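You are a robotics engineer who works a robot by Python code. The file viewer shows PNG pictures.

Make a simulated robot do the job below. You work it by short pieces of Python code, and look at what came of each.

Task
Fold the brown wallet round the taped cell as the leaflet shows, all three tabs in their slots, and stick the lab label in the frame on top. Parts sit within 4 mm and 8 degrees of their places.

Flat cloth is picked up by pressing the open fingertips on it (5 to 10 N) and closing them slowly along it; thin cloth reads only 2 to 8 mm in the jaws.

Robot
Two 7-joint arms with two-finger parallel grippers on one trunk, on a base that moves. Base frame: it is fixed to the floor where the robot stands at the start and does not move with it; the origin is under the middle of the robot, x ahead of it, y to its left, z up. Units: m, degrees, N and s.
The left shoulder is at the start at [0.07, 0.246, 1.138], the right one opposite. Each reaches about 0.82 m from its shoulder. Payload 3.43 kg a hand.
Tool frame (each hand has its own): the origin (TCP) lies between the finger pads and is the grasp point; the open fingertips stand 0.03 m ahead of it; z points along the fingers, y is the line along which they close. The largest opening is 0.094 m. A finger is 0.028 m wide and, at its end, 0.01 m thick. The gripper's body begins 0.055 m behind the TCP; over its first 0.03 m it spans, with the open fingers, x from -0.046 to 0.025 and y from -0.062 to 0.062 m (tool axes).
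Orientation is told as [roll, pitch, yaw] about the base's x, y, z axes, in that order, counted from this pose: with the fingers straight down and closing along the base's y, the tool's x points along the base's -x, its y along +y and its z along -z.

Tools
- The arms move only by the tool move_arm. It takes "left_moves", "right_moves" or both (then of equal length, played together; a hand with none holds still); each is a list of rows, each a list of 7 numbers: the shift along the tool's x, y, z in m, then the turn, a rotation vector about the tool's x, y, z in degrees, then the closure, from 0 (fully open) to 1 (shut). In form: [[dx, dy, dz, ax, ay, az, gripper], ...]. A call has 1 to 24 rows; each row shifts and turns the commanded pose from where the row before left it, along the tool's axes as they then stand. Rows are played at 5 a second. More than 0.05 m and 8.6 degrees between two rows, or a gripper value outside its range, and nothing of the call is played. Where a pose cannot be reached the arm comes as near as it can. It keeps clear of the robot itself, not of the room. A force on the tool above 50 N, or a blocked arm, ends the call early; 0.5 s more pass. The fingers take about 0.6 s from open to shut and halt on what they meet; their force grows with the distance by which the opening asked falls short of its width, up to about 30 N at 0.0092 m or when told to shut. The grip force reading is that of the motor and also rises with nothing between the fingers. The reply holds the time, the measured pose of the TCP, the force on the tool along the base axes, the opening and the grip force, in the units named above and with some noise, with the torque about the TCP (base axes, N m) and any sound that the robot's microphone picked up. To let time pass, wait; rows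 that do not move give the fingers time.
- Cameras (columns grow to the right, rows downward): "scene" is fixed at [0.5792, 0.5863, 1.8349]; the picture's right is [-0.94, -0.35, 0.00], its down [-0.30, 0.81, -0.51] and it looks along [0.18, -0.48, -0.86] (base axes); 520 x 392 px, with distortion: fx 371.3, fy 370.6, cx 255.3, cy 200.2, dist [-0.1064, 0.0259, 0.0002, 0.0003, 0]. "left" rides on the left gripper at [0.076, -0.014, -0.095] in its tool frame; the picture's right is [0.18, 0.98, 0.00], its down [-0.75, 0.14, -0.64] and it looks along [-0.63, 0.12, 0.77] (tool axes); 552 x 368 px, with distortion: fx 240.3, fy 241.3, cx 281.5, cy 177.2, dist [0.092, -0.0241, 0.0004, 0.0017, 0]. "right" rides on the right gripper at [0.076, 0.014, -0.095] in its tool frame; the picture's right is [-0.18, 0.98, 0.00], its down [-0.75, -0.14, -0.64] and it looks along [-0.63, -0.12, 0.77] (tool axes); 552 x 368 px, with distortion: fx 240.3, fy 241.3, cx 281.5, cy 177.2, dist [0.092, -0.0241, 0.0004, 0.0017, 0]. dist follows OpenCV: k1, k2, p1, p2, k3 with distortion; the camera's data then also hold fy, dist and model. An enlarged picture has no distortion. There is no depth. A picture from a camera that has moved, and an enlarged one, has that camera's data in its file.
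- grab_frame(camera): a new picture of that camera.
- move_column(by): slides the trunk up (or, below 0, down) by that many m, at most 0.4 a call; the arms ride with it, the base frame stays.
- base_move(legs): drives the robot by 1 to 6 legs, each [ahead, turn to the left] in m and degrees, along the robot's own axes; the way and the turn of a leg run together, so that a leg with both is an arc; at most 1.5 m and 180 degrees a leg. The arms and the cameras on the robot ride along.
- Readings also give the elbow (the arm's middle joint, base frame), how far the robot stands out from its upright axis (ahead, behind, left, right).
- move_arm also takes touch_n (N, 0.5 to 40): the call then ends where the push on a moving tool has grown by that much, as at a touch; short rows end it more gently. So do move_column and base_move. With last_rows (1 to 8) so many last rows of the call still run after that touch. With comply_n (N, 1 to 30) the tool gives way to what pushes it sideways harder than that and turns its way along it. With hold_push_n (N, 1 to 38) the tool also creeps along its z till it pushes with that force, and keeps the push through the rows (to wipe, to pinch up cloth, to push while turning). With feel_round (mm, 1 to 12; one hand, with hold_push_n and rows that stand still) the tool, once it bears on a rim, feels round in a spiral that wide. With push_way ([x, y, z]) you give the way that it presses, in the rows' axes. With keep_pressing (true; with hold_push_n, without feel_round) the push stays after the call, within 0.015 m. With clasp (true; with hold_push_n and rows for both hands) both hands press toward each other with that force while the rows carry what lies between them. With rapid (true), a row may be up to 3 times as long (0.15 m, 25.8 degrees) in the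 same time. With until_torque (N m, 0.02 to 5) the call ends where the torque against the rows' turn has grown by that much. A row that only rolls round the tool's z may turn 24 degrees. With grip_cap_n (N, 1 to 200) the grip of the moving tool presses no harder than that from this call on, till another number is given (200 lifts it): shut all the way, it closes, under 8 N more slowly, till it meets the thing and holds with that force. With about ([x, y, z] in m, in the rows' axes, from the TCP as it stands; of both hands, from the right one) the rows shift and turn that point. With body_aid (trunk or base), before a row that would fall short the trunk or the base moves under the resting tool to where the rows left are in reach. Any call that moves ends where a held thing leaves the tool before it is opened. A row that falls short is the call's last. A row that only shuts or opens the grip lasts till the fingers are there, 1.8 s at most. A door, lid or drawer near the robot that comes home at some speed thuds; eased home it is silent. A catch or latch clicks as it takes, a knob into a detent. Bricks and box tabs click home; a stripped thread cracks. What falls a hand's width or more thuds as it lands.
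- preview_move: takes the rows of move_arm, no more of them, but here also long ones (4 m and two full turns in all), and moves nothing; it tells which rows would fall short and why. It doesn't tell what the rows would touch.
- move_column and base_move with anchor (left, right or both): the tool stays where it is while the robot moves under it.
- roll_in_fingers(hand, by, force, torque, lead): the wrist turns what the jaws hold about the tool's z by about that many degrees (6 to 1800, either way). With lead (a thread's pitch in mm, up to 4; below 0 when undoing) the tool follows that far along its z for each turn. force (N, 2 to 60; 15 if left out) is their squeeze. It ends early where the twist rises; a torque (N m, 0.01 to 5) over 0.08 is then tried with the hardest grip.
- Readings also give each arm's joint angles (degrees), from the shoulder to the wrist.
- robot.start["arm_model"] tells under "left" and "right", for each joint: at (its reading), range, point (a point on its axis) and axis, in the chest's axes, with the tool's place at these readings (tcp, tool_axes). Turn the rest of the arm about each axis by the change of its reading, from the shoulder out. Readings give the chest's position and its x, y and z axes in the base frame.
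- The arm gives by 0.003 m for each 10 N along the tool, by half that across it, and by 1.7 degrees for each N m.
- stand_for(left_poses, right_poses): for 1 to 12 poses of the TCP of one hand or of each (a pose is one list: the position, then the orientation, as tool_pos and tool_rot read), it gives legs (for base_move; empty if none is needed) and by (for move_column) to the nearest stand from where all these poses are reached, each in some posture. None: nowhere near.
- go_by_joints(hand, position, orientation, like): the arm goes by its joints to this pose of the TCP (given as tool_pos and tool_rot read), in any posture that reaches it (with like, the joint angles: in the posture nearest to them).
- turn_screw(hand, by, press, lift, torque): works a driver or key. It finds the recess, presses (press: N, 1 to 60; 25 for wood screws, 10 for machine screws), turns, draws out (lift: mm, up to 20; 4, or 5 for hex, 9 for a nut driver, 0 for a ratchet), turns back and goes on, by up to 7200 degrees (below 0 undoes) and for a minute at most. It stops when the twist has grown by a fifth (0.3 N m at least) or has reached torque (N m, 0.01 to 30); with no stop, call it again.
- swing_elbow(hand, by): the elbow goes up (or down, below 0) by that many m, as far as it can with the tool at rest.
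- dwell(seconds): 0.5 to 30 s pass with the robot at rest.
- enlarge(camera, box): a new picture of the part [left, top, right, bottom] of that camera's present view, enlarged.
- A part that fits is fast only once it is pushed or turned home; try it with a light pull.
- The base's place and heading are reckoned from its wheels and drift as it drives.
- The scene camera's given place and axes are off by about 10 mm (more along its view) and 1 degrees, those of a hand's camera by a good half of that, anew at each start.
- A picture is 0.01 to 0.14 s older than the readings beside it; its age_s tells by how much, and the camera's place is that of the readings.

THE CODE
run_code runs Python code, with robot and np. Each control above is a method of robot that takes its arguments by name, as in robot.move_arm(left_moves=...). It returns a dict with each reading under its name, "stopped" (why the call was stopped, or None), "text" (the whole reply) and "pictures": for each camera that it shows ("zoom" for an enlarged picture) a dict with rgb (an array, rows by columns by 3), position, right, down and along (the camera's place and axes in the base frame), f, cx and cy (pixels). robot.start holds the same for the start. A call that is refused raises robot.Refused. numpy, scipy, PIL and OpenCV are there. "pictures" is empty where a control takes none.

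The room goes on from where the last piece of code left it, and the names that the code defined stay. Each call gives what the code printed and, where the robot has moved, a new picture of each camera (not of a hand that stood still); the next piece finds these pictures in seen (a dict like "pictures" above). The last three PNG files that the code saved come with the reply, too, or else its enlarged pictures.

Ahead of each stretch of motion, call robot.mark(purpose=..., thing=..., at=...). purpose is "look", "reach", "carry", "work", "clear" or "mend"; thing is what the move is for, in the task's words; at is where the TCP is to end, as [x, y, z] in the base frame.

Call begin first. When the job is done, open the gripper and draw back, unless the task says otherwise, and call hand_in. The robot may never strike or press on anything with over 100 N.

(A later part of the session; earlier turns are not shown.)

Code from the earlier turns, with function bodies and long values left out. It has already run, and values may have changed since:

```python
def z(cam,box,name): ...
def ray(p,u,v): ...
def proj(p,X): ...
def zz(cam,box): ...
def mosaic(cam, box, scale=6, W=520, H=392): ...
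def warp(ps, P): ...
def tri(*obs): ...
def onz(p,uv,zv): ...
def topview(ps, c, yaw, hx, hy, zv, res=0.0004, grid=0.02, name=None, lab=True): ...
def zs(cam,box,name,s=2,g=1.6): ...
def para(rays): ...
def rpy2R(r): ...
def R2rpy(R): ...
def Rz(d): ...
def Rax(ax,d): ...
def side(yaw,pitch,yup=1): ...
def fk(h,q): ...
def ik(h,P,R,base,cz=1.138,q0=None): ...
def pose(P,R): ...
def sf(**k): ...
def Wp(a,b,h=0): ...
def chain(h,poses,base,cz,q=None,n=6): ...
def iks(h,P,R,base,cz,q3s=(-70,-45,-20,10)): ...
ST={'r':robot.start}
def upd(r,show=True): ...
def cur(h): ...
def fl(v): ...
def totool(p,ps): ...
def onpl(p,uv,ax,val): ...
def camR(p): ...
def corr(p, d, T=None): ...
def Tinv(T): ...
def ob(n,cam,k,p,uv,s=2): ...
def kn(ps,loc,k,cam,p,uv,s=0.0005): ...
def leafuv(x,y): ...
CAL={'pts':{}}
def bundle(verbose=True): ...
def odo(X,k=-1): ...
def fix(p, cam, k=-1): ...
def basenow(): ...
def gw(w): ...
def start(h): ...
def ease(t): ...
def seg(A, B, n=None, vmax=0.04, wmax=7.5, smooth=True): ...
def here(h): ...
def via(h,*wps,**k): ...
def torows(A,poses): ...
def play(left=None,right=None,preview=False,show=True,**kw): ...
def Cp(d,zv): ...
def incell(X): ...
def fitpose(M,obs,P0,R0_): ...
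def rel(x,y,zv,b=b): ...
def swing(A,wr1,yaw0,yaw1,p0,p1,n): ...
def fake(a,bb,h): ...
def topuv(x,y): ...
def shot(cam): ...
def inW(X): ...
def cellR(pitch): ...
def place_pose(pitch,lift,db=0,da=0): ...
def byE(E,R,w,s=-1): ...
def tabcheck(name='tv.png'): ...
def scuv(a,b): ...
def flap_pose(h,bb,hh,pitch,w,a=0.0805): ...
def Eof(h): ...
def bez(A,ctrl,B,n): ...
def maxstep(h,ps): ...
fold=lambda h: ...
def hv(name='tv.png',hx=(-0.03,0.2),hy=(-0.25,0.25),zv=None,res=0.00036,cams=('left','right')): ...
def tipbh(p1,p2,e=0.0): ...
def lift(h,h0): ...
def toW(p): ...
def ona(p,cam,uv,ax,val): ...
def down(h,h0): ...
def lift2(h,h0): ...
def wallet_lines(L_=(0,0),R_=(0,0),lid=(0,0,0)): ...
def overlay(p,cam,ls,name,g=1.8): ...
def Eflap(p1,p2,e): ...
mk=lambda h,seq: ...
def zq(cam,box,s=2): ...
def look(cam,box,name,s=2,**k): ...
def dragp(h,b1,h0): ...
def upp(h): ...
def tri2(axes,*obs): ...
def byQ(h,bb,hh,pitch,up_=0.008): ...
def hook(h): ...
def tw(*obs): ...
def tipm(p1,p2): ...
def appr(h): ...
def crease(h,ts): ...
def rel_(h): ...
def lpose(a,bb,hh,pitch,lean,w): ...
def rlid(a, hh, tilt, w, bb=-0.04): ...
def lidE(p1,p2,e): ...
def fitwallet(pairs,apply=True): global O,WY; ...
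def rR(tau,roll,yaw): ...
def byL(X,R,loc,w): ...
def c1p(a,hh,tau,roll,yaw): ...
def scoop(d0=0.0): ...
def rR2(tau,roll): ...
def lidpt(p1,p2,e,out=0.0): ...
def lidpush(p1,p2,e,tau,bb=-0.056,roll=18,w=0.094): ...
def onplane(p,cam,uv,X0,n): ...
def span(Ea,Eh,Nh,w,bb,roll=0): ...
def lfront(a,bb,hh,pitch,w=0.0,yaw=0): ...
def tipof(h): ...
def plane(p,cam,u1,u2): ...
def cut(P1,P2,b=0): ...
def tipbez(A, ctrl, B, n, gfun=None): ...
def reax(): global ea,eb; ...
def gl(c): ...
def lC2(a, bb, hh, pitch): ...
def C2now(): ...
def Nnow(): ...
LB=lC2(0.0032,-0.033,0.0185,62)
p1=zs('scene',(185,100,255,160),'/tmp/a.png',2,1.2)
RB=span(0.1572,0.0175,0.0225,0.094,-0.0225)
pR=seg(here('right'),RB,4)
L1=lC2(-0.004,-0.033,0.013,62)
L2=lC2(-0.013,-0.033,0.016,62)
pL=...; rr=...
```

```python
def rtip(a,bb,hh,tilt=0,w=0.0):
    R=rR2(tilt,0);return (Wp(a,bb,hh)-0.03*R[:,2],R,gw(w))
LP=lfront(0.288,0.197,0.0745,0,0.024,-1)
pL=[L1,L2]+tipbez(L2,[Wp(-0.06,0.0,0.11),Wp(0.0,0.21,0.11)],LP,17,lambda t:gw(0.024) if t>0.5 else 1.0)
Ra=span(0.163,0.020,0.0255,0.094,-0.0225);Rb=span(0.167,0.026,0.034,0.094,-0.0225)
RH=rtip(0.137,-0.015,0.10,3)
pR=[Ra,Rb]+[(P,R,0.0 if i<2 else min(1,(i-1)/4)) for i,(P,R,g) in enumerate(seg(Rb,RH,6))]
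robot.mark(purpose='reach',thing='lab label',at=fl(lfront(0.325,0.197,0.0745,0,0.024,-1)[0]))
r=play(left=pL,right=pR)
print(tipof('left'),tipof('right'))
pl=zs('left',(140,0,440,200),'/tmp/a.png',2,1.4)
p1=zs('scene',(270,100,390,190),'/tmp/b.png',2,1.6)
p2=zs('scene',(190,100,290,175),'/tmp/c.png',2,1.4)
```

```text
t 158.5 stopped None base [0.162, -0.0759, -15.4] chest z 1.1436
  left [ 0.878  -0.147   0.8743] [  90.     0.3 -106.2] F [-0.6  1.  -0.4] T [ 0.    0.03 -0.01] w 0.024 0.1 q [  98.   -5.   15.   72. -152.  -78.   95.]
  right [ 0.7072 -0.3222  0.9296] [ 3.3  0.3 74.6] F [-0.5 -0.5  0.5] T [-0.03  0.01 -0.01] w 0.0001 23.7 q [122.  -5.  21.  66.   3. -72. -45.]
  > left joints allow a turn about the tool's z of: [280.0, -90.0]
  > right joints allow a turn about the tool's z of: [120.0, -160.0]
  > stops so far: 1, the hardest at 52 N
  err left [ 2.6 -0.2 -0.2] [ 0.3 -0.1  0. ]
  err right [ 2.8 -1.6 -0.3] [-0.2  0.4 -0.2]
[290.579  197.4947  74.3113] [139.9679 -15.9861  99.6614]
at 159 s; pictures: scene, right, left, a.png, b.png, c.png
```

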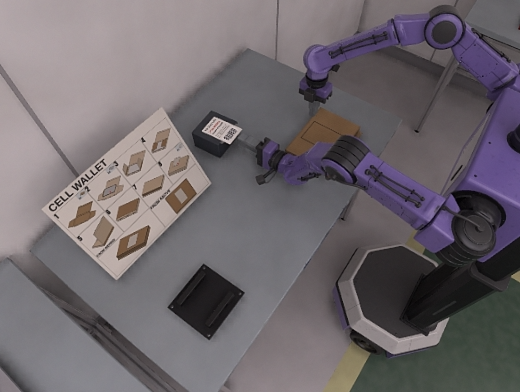

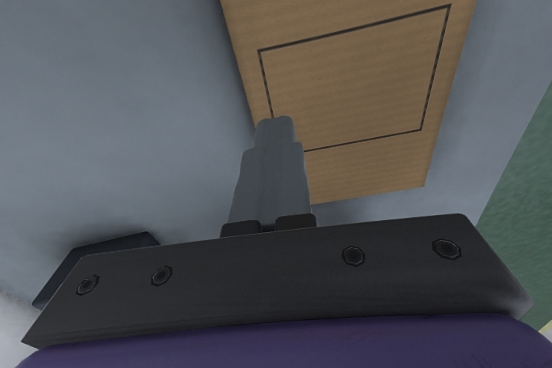

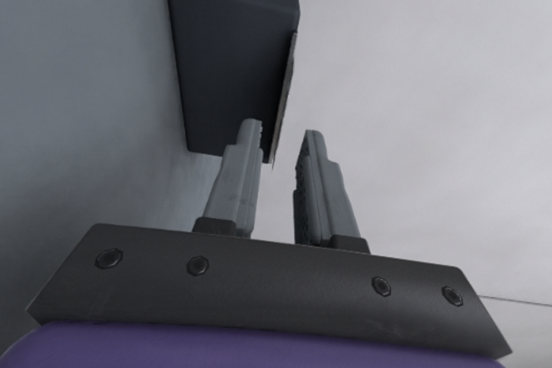

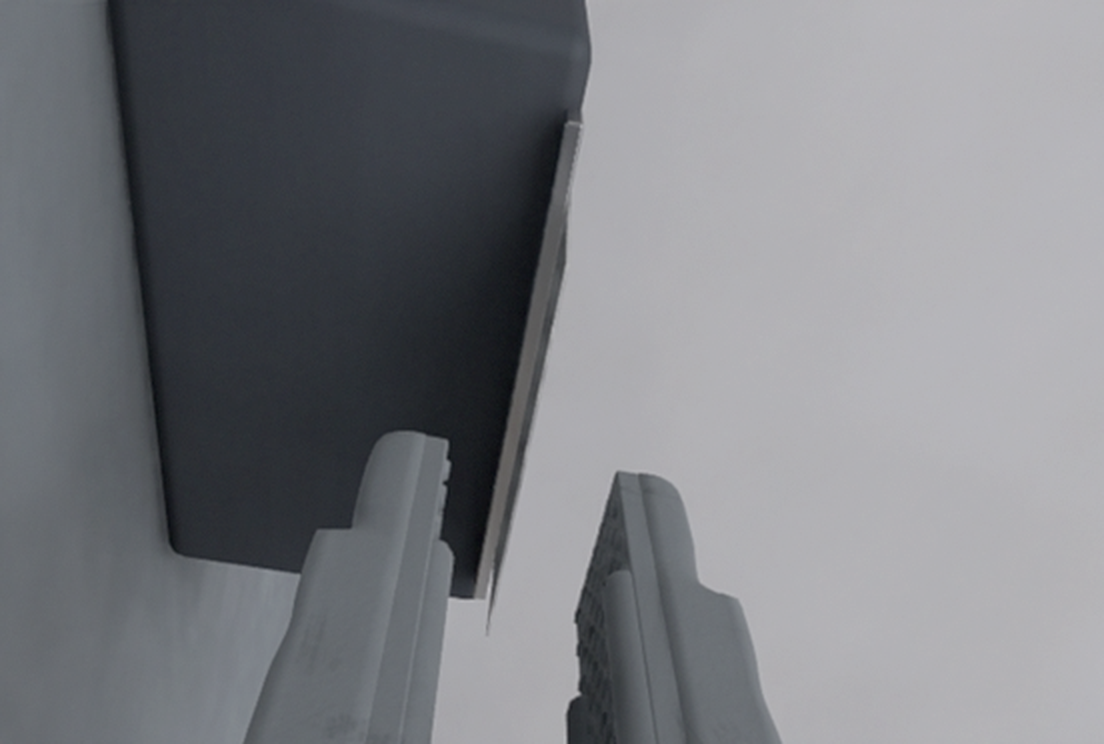

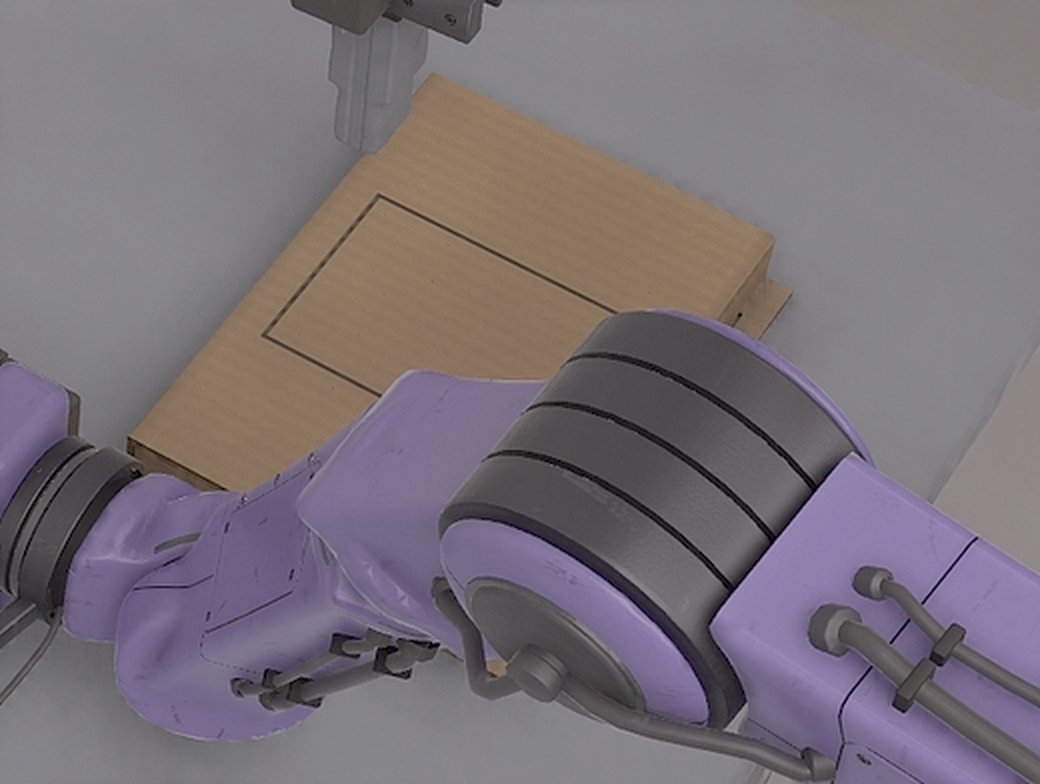

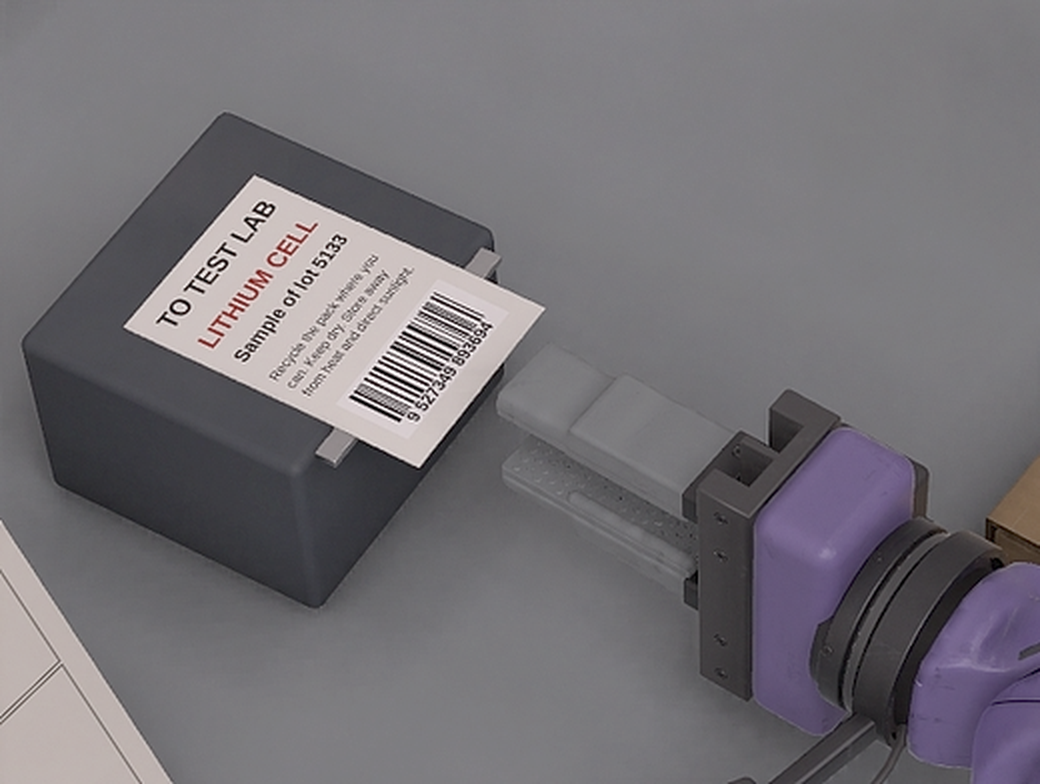

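```python
print('NR',tw((pl,'left',(488,635)),(p2,'scene',(546,308))),ona(pl,'left',(488,635),0,0.3106))
print('NL',tw((pl,'left',(567,262)),(p2,'scene',(419,467))),ona(pl,'left',(567,262),0,0.3052))
print('barL',tw((pl,'left',(581,123)),(p2,'scene',(335,461))),'barR',tw((pl,'left',(486,598)),(p2,'scene',(502,258))))
print('finger corners',ona(pl,'left',(448,438),0,0.2906),ona(pl,'left',(618,471),0,0.2906))
pr=zs('right',(150,0,490,230),'/tmp/a.png',2,1.6)
p3=zs('left',(250,20,330,180),'/tmp/b.png',2,1.4)
```

```text
NR (array([311. , 159.9,  74.8]), array([1.4, 1.4])) [310.6    162.0836  74.4354]
NL (array([305.3, 235.7,  74.8]), array([1.1, 1.1])) [305.2    236.8317  74.3301]
barL (array([328.7, 248.8,  74.8]), array([1.2, 1.2])) barR (array([335.3, 150.5,  74.8]), array([1.3, 1.3]))
finger corners [290.6    214.2474  61.2676] [290.6    213.5646  86.6421]
at 159 s; pictures: a.png, b.png
```

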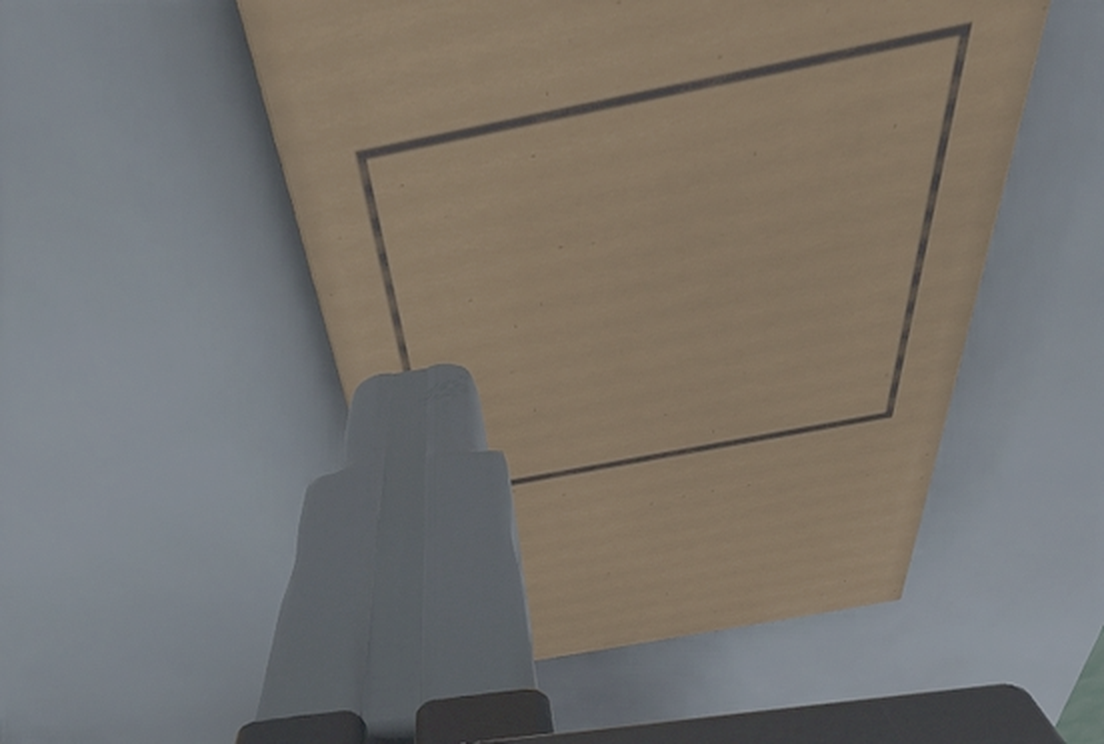

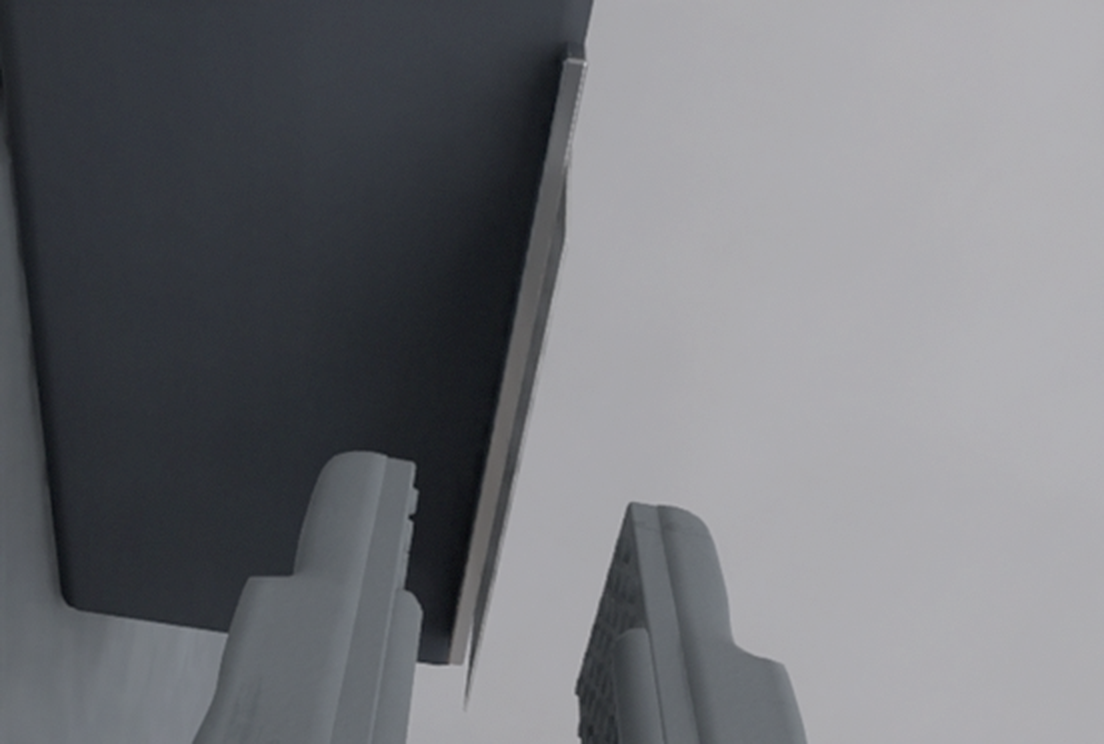

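```python
HL=0.0268
FRM={}
for nm,u in [('NR',(965,30)),('FR',(362,157)),('NL',(890,415))]: FRM['r'+nm]=ona(pr,'right',u,2,HL);print(nm,'R cam',FRM['r'+nm].round(1))
for nm,u in [('FR',(380,196)),('FL',(264,335))]: FRM['s'+nm]=ona(p1,'scene',u,2,HL);print(nm,'S cam',FRM['s'+nm].round(1))
for nm,u in [('lid FL',(128,437)),('lid FR',(434,73)),('lid NR',(775,236))]: print(nm,ona(p1,'scene',u,2,HL).round(1))
LG=lfront(0.3228,0.197,0.0752,0,0.024,-1)
pL=seg(here('left'),LG,4)+[(LG[0],LG[1],1.0)]
r=play(left=pL)
print(tipof('left'))
TG=cur('left')
p2=zs('scene',(190,100,290,175),'/tmp/c.png',2,1.4)
p3=zs('left',(200,0,380,180),'/tmp/b.png',2,1.4)
```

```text
NR R cam [ 19.  -46.7  26.8]
FR R cam [146.4 -47.6  26.8]
NL R cam [19.1 43.9 26.8]
FR S cam [144.4 -48.5  26.8]
FL S cam [145.8  42.9  26.8]
lid FL [163.6 118.1  26.8]
lid FR [ 160.5 -122.2   26.8]
lid NR [  -2.1 -120.5   26.8]
t 160.2 stopped None base [0.162, -0.0759, -15.4] chest z 1.1437
  left [ 0.9099 -0.1551  0.8751] [  90.2    0.1 -106.2] F [0.1 0.1 3.6] T [-0.16 -0.11  0.27] w 0.0002 29.8 q [  94.   -6.   13.   61. -153.  -70.   93.]
  right [ 0.7068 -0.3222  0.9299] [ 3.3  0.3 74.6] F [-0.5  0.   0.1] T [-0.01 -0.04 -0.01] w 0.0001 23.2 q [122.  -5.  21.  66.   3. -72. -45.]
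  > left joints allow a turn about the tool's z of: [280.0, -90.0]
  > stops so far: 1, the hardest at 52 N
  err left [ 0.9  0.8 -0.1] [ 0.  -0.2  0. ]
[323.4866 198.0419  75.216 ]
at 160 s; pictures: scene, left, c.png, b.png
```

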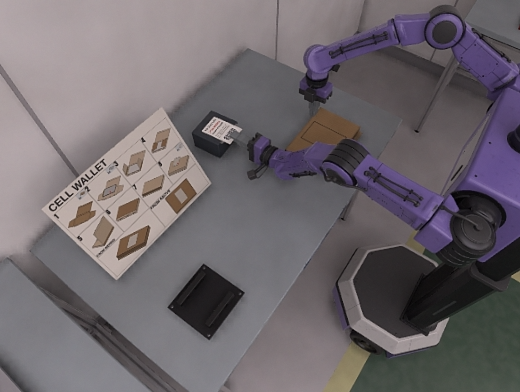

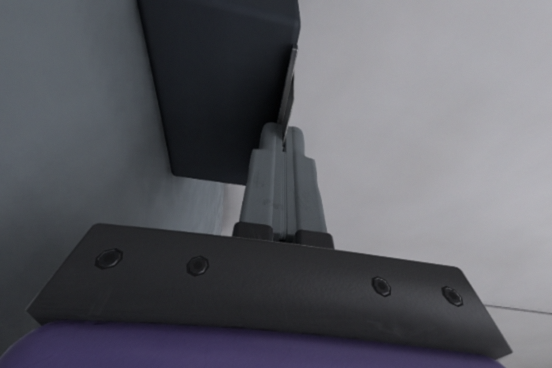

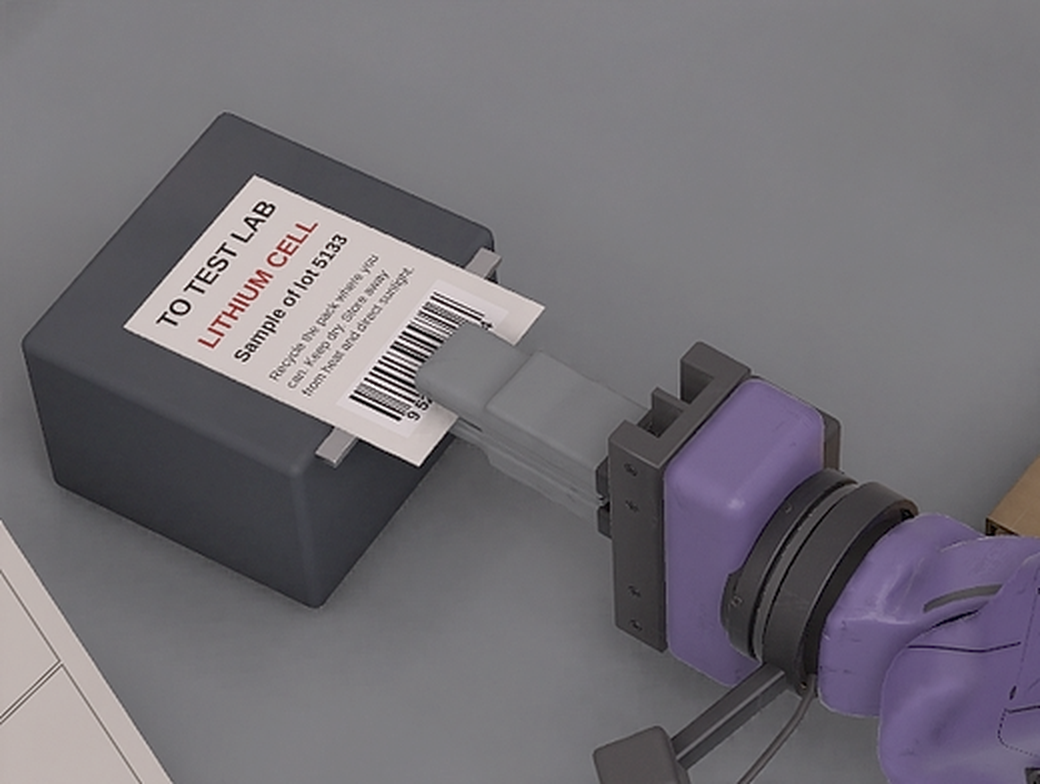

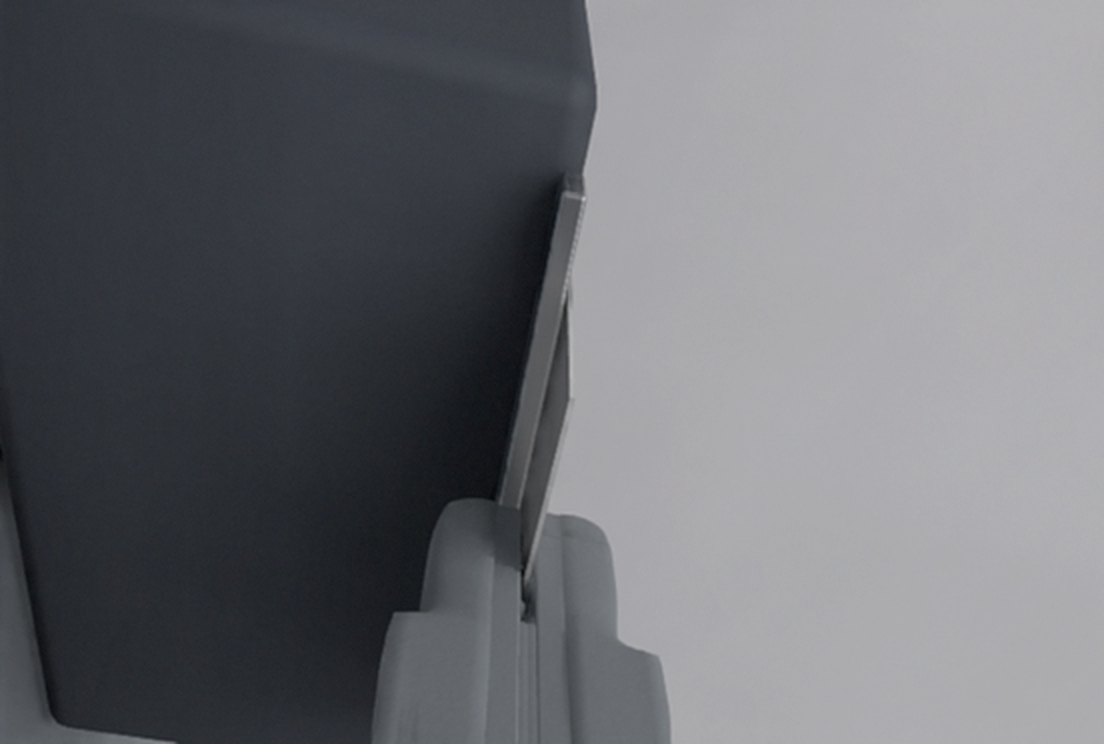

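```python
LU=lfront(0.308,0.196,0.090,0,0,-1)
robot.mark(purpose='carry',thing='lab label',at=fl(lfront(0.04,0,0.043,9,0,-5)[0]))
r=play(left=seg(here('left'),LU,4),touch_n=15)
print(tipof('left'))
p2=zs('scene',(190,100,290,175),'/tmp/c.png',2,1.4)
p3=zs('left',(200,0,380,180),'/tmp/b.png',2,1.4)
```

```text
t 161.6 stopped None base [0.162, -0.0759, -15.4] chest z 1.1436
  left [ 0.8957 -0.1528  0.8885] [  90.     0.2 -106. ] F [-0.1  0.4 -0.1] T [-0.02 -0.02 -0.01] w 0.0002 30.4 q [  98.   -6.   14.   69. -152.  -73.   93.]
  right [ 0.7069 -0.3223  0.9298] [ 3.3  0.3 74.6] F [0.  0.2 0.1] T [0.01 0.07 0.  ] w 0.0001 23.7 q [122.  -5.  21.  66.   3. -72. -45.]
  > left joints allow a turn about the tool's z of: [280.0, -90.0]
  > stops so far: 1, the hardest at 52 N
  err left [ 1.3  0.2 -1.5] [ 0.2 -0.1  0.2]
[309.1821 196.6431  88.5113]
at 162 s; pictures: scene, left, c.png, b.png
```

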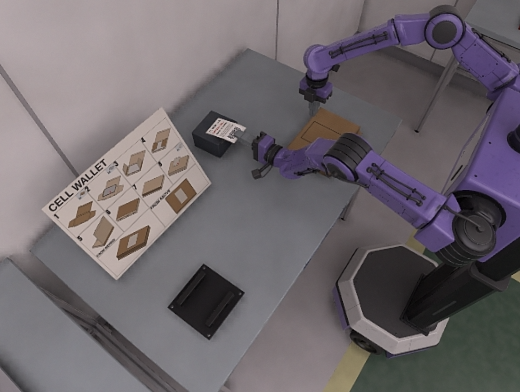

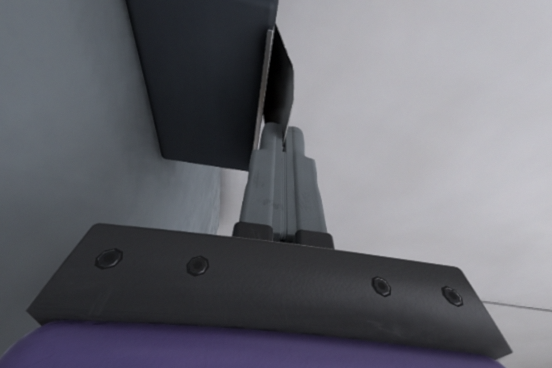

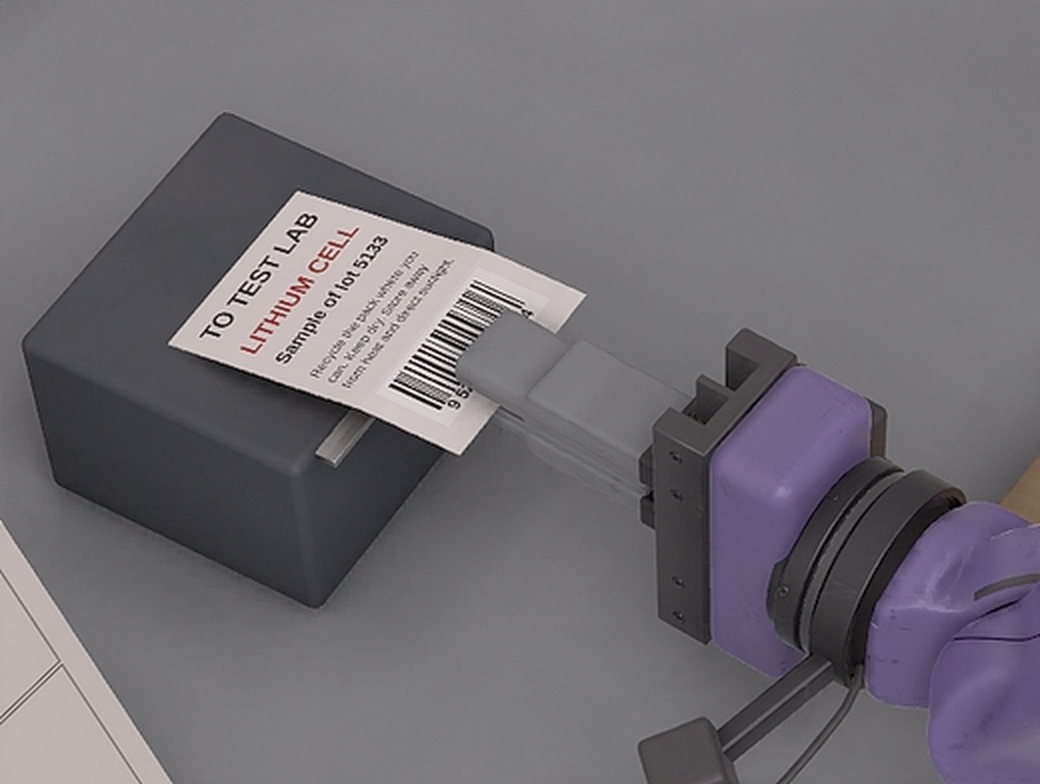

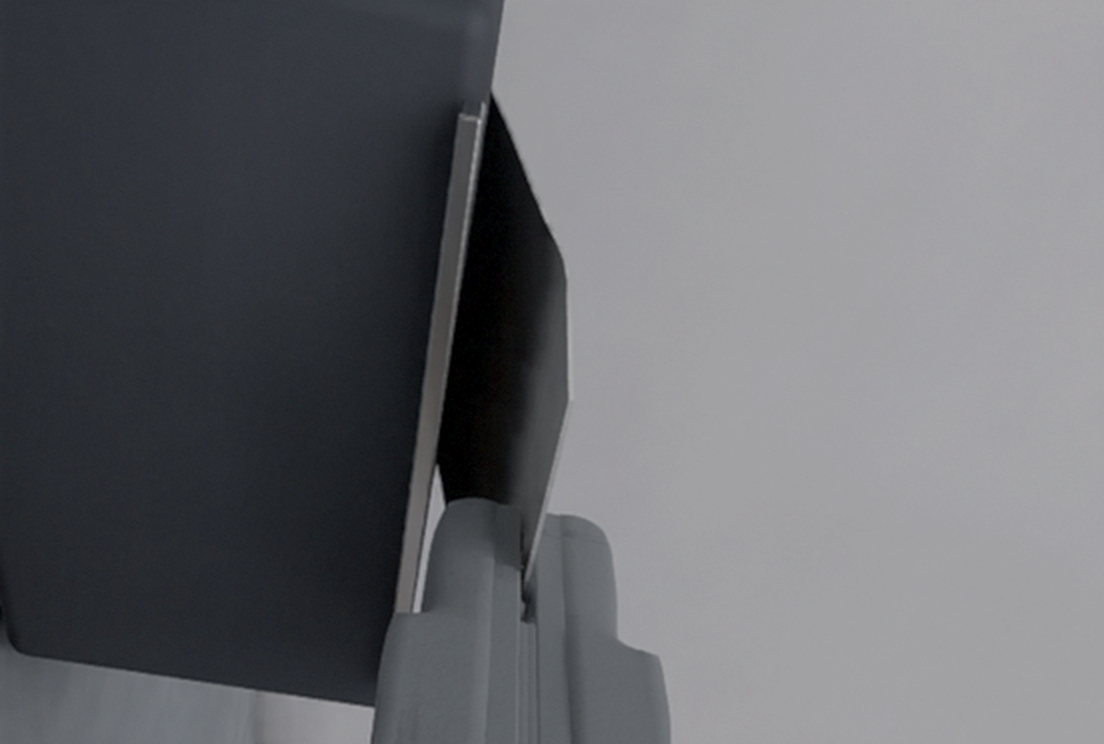

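```python
LV=lfront(0.085,0.085,0.112,3,0,-4)
pL=tipbez(here('left'),[Wp(0.24,0.18,0.135)],LV,11)
r=play(left=pL)
print(tipof('left'))
p2=zs('scene',(255,95,375,185),'/tmp/c.png',2,1.4)
p3=zs('left',(100,0,400,200),'/tmp/b.png',2,1.6)
pr=zs('right',(150,60,490,290),'/tmp/a.png',2,1.6)
```

```text
t 164.4 stopped None base [0.162, -0.0759, -15.4] chest z 1.1419
  left [ 0.6524 -0.1995  0.9136] [  87.     0.2 -109.1] F [0.6 0.3 0.5] T [0.03 0.   0.01] w 0.0002 29.9 q [ 109.   -7.   35.  112. -125. -118.  100.]
  right [ 0.7072 -0.3224  0.9297] [ 3.3  0.3 74.6] F [ 0.3  0.4 -0.9] T [0.08 0.04 0.01] w 0.0001 23.8 q [122.  -5.  21.  66.   3. -72. -45.]
  > left joints allow a turn about the tool's z of: [50.0, -110.0]
  > stops so far: 1, the hardest at 52 N
  err left [1.8 0.7 0. ] [ 0.2 -0.1  0.1]
[ 86.5312  86.1718 112.0412]
at 164 s; pictures: scene, left, c.png, b.png, a.png
```

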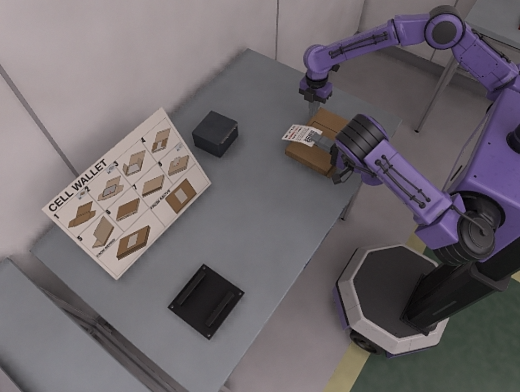

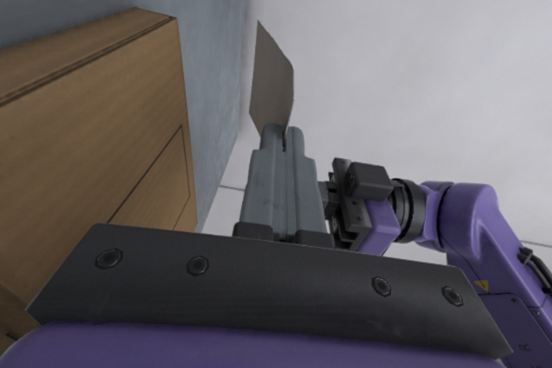

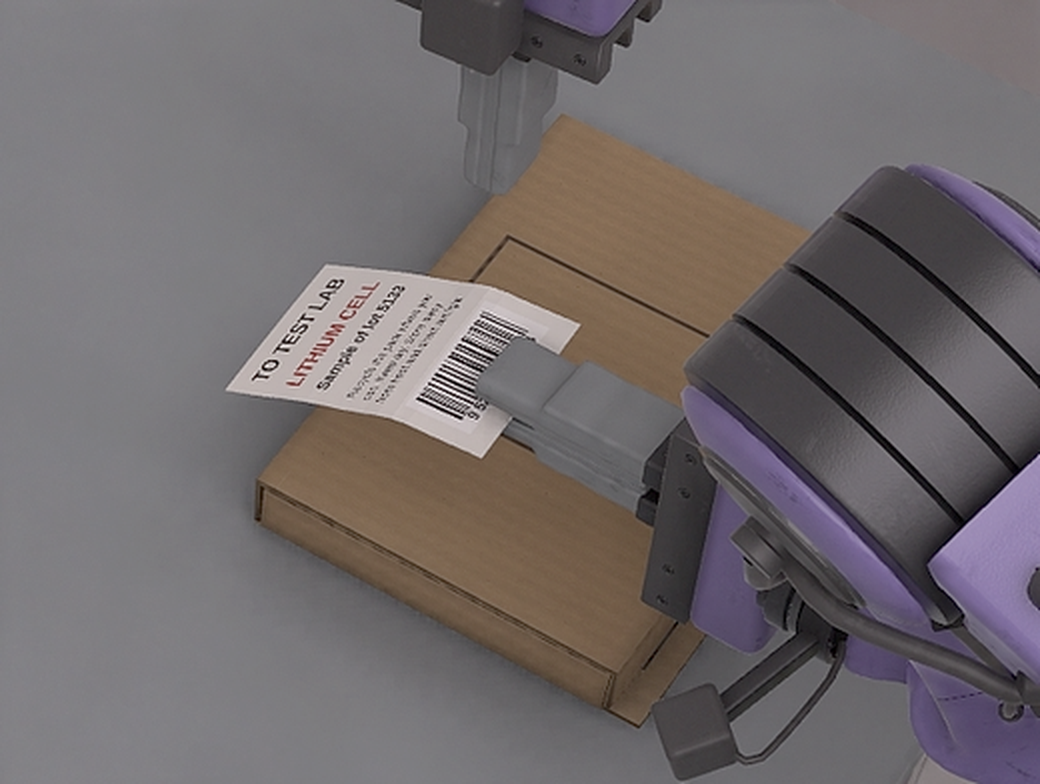

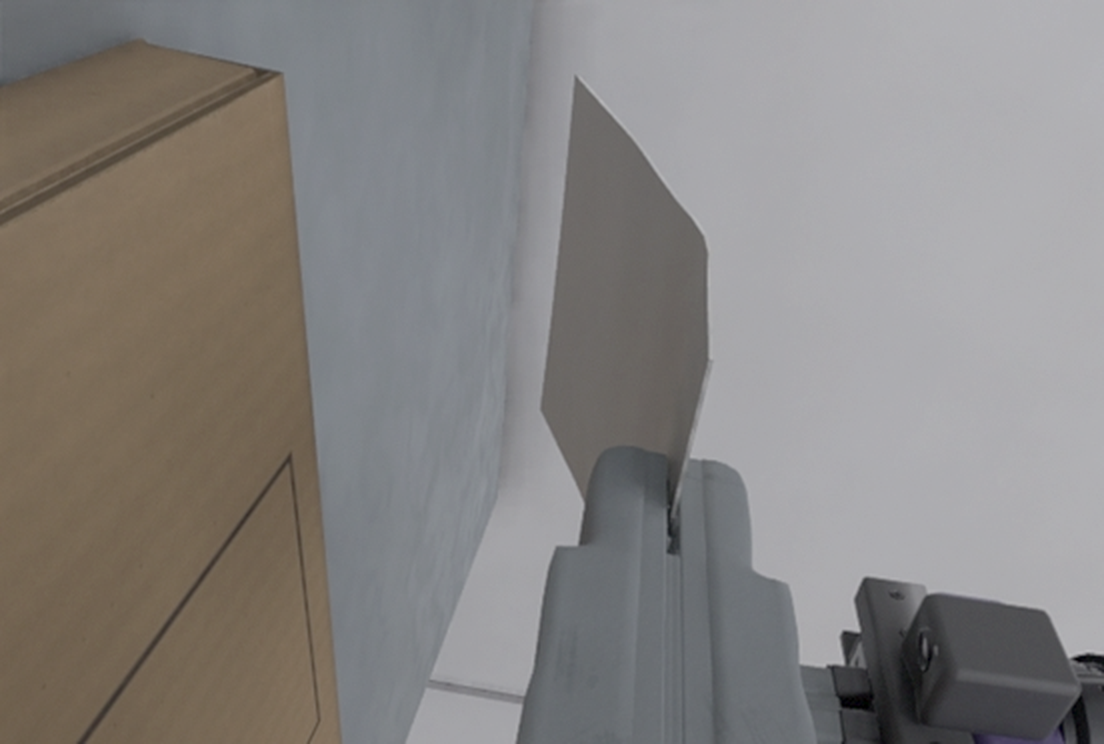

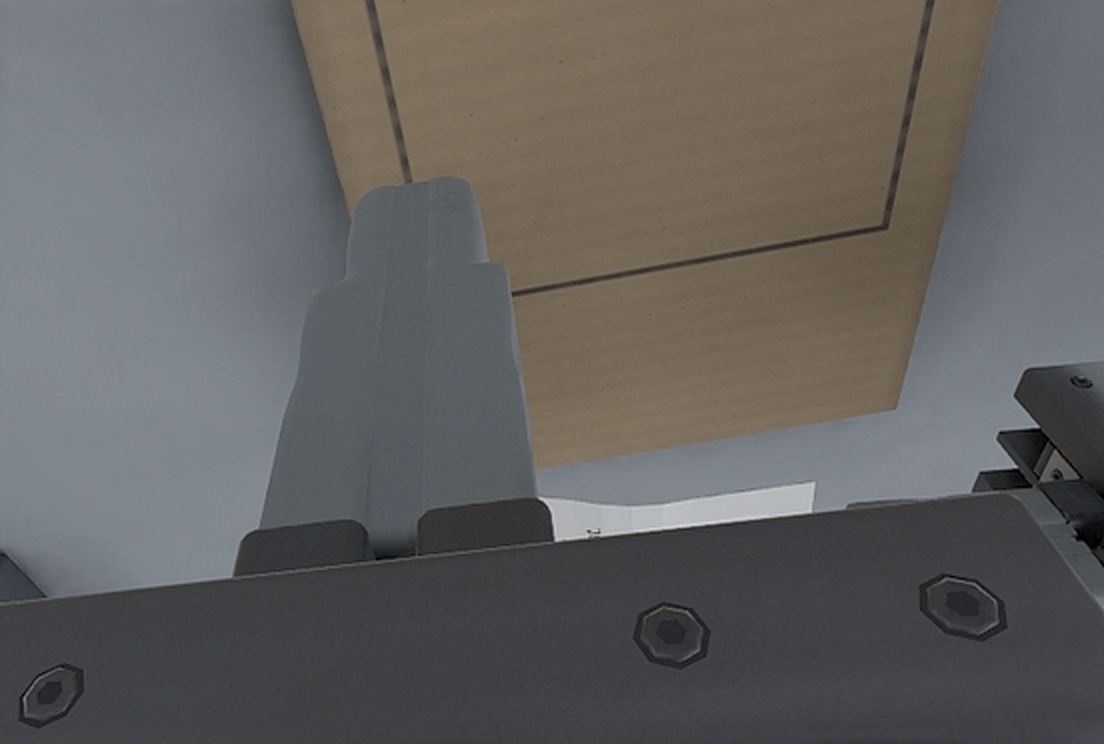

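```python
LB_={'FL':tw((p3,'left',(577,75)),(p2,'scene',(226,391))),'FR':tw((p3,'left',(541,408)),(p2,'scene',(326,264))),'NL':tw((p3,'left',(711,362)),(p2,'scene',(482,459))),'NR':tw((pr,'right',(815,481)),(p2,'scene',(580,325))),'HL':tw((p3,'left',(708,243)),(p2,'scene',(385,416)))}
P,R=cur('left');Tp=P+0.03*R[:,2]
for k,(X,e) in LB_.items(): print(k,X,e,'tool',(R.T@(Wp(*(X/1000))-Tp)*1000).round(1))
P,R=TG;Tp=P+0.03*R[:,2]
for k,X in [('FR',(425,165.9,74.4)),('FL',(419.7,241.4,74.4)),('NL',(305.2,234.3,74.4)),('NR',(310.9,157.9,74.4))]: print('at pick',k,(R.T@(Wp(*(np.array(X)/1000))-Tp)*1000).round(1))
print('frame FL',tw((p3,'left',(291,456)),(p1,'scene',(264,335))),'FR',tw((p3,'left',(319,721)),(p2,'scene',(509,237))))
print('lid FL',tw((p3,'left',(284,72)),(p2,'scene',(257,479))),'lid NL',tw((pr,'right',(897,408)),(p2,'scene',(614,672))))
print(ona(p2,'scene',(614,672),2,HL),ona(p2,'scene',(257,479),2,HL),ona(p2,'scene',(563,114),2,HL))
p4=zs('scene',(312,160,342,183),'/tmp/a.png',2,2.0)
```

```text
FL [176.  126.2  80.3] [0.3 0.3] tool [ 45.9 -27.3  88.1]
FR [178.6  50.3  79.5] [1. 1.] tool [-29.6 -27.5  95.9]
NL [ 68.8 124.  111.5] [0.8 0.8] tool [ 36.5  -1.7 -20.2]
NR [ 71.8  46.3 109.7] [0.9 0.9] tool [-40.8  -2.8 -11.9]
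HL [109.  123.9 109.4] [0.2 0.2] tool [39.2 -1.7 20. ]
at pick FR [-30.4  -1.1 102.1]
at pick FL [45.  -1.2 95.4]
at pick NL [ 35.9  -0.8 -18.9]
at pick NR [-40.4  -0.7 -11.9]
frame FL (array([145.7,  44.8,  27.8]), array([0.9, 0.9])) FR (array([145.3, -47.9,  26.6]), array([1., 1.]))
lid FL (array([163.2, 118.8,  27.4]), array([0.4, 0.4])) lid NL (array([  1.6, 118.9,  24.6]), array([0.4, 0.4]))
[  0.7687 120.1837  26.8   ] [163.5482 117.8743  26.8   ] [ 160.6587 -122.1836   26.8   ]
at 164 s; pictures: a.png
```

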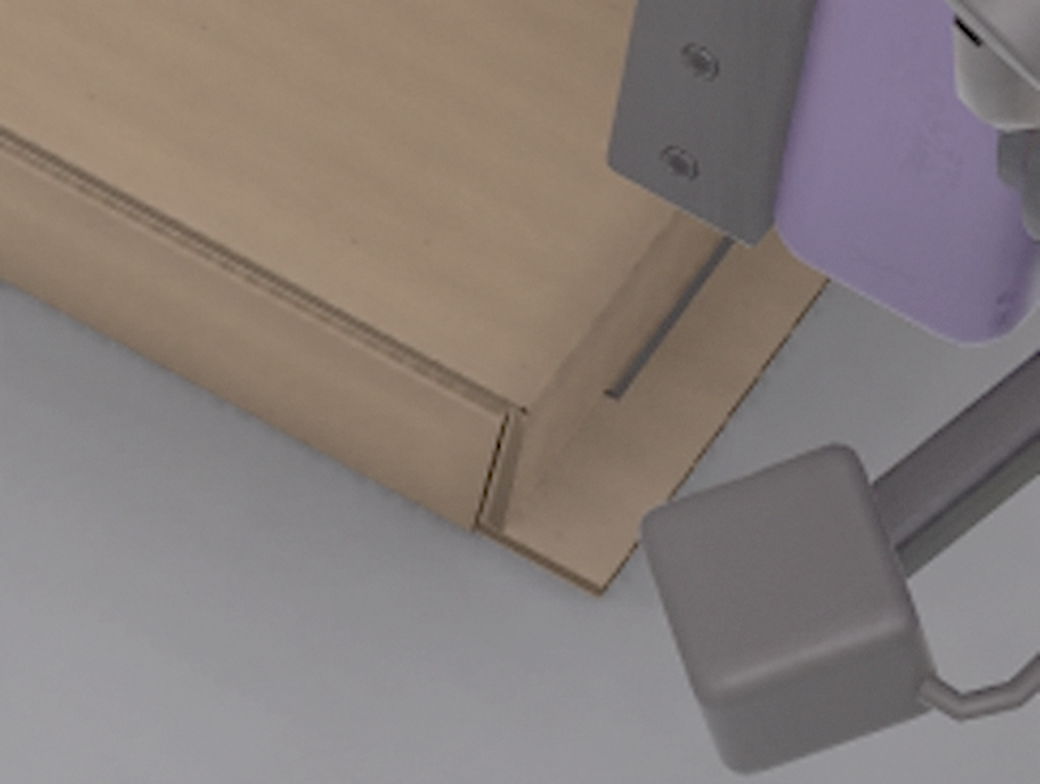

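```python
YL=-5.95
LW=lfront(0.0503,-0.0018,0.077,11,0,YL)
pL=tipbez(here('left'),[Wp(0.055,0.01,0.10)],LW,7)
r=play(left=pL)
print(tipof('left'))
p2=zs('scene',(285,110,355,162),'/tmp/c.png',2,1.4)
p3=zs('left',(130,0,400,200),'/tmp/b.png',2,1.6)
pr=zs('right',(220,0,520,200),'/tmp/a.png',2,1.6)
```

```text
t 166.6 stopped None base [0.162, -0.0759, -15.4] chest z 1.1434
  left [ 0.5958 -0.2748  0.8821] [  79.     0.2 -111.5] F [-0.2  0.   0.3] T [0.01 0.02 0.02] w 0.0002 30.0 q [  97.  -11.   46.  103. -126. -115.   86.]
  right [ 0.7073 -0.3225  0.9295] [ 3.4  0.3 74.6] F [-0.2  0.  -0.2] T [0.02 0.   0.03] w 0.0001 23.6 q [122.  -5.  21.  66.   3. -72. -45.]
  > left joints allow a turn about the tool's z of: [50.0, -120.0]
  > stops so far: 1, the hardest at 52 N
  err left [ 0.6 -0.7 -0.6] [ 0.2 -0.1 -0.3]
[51.0379 -2.5136 76.387 ]
at 167 s; pictures: scene, left, c.png, b.png, a.png
```

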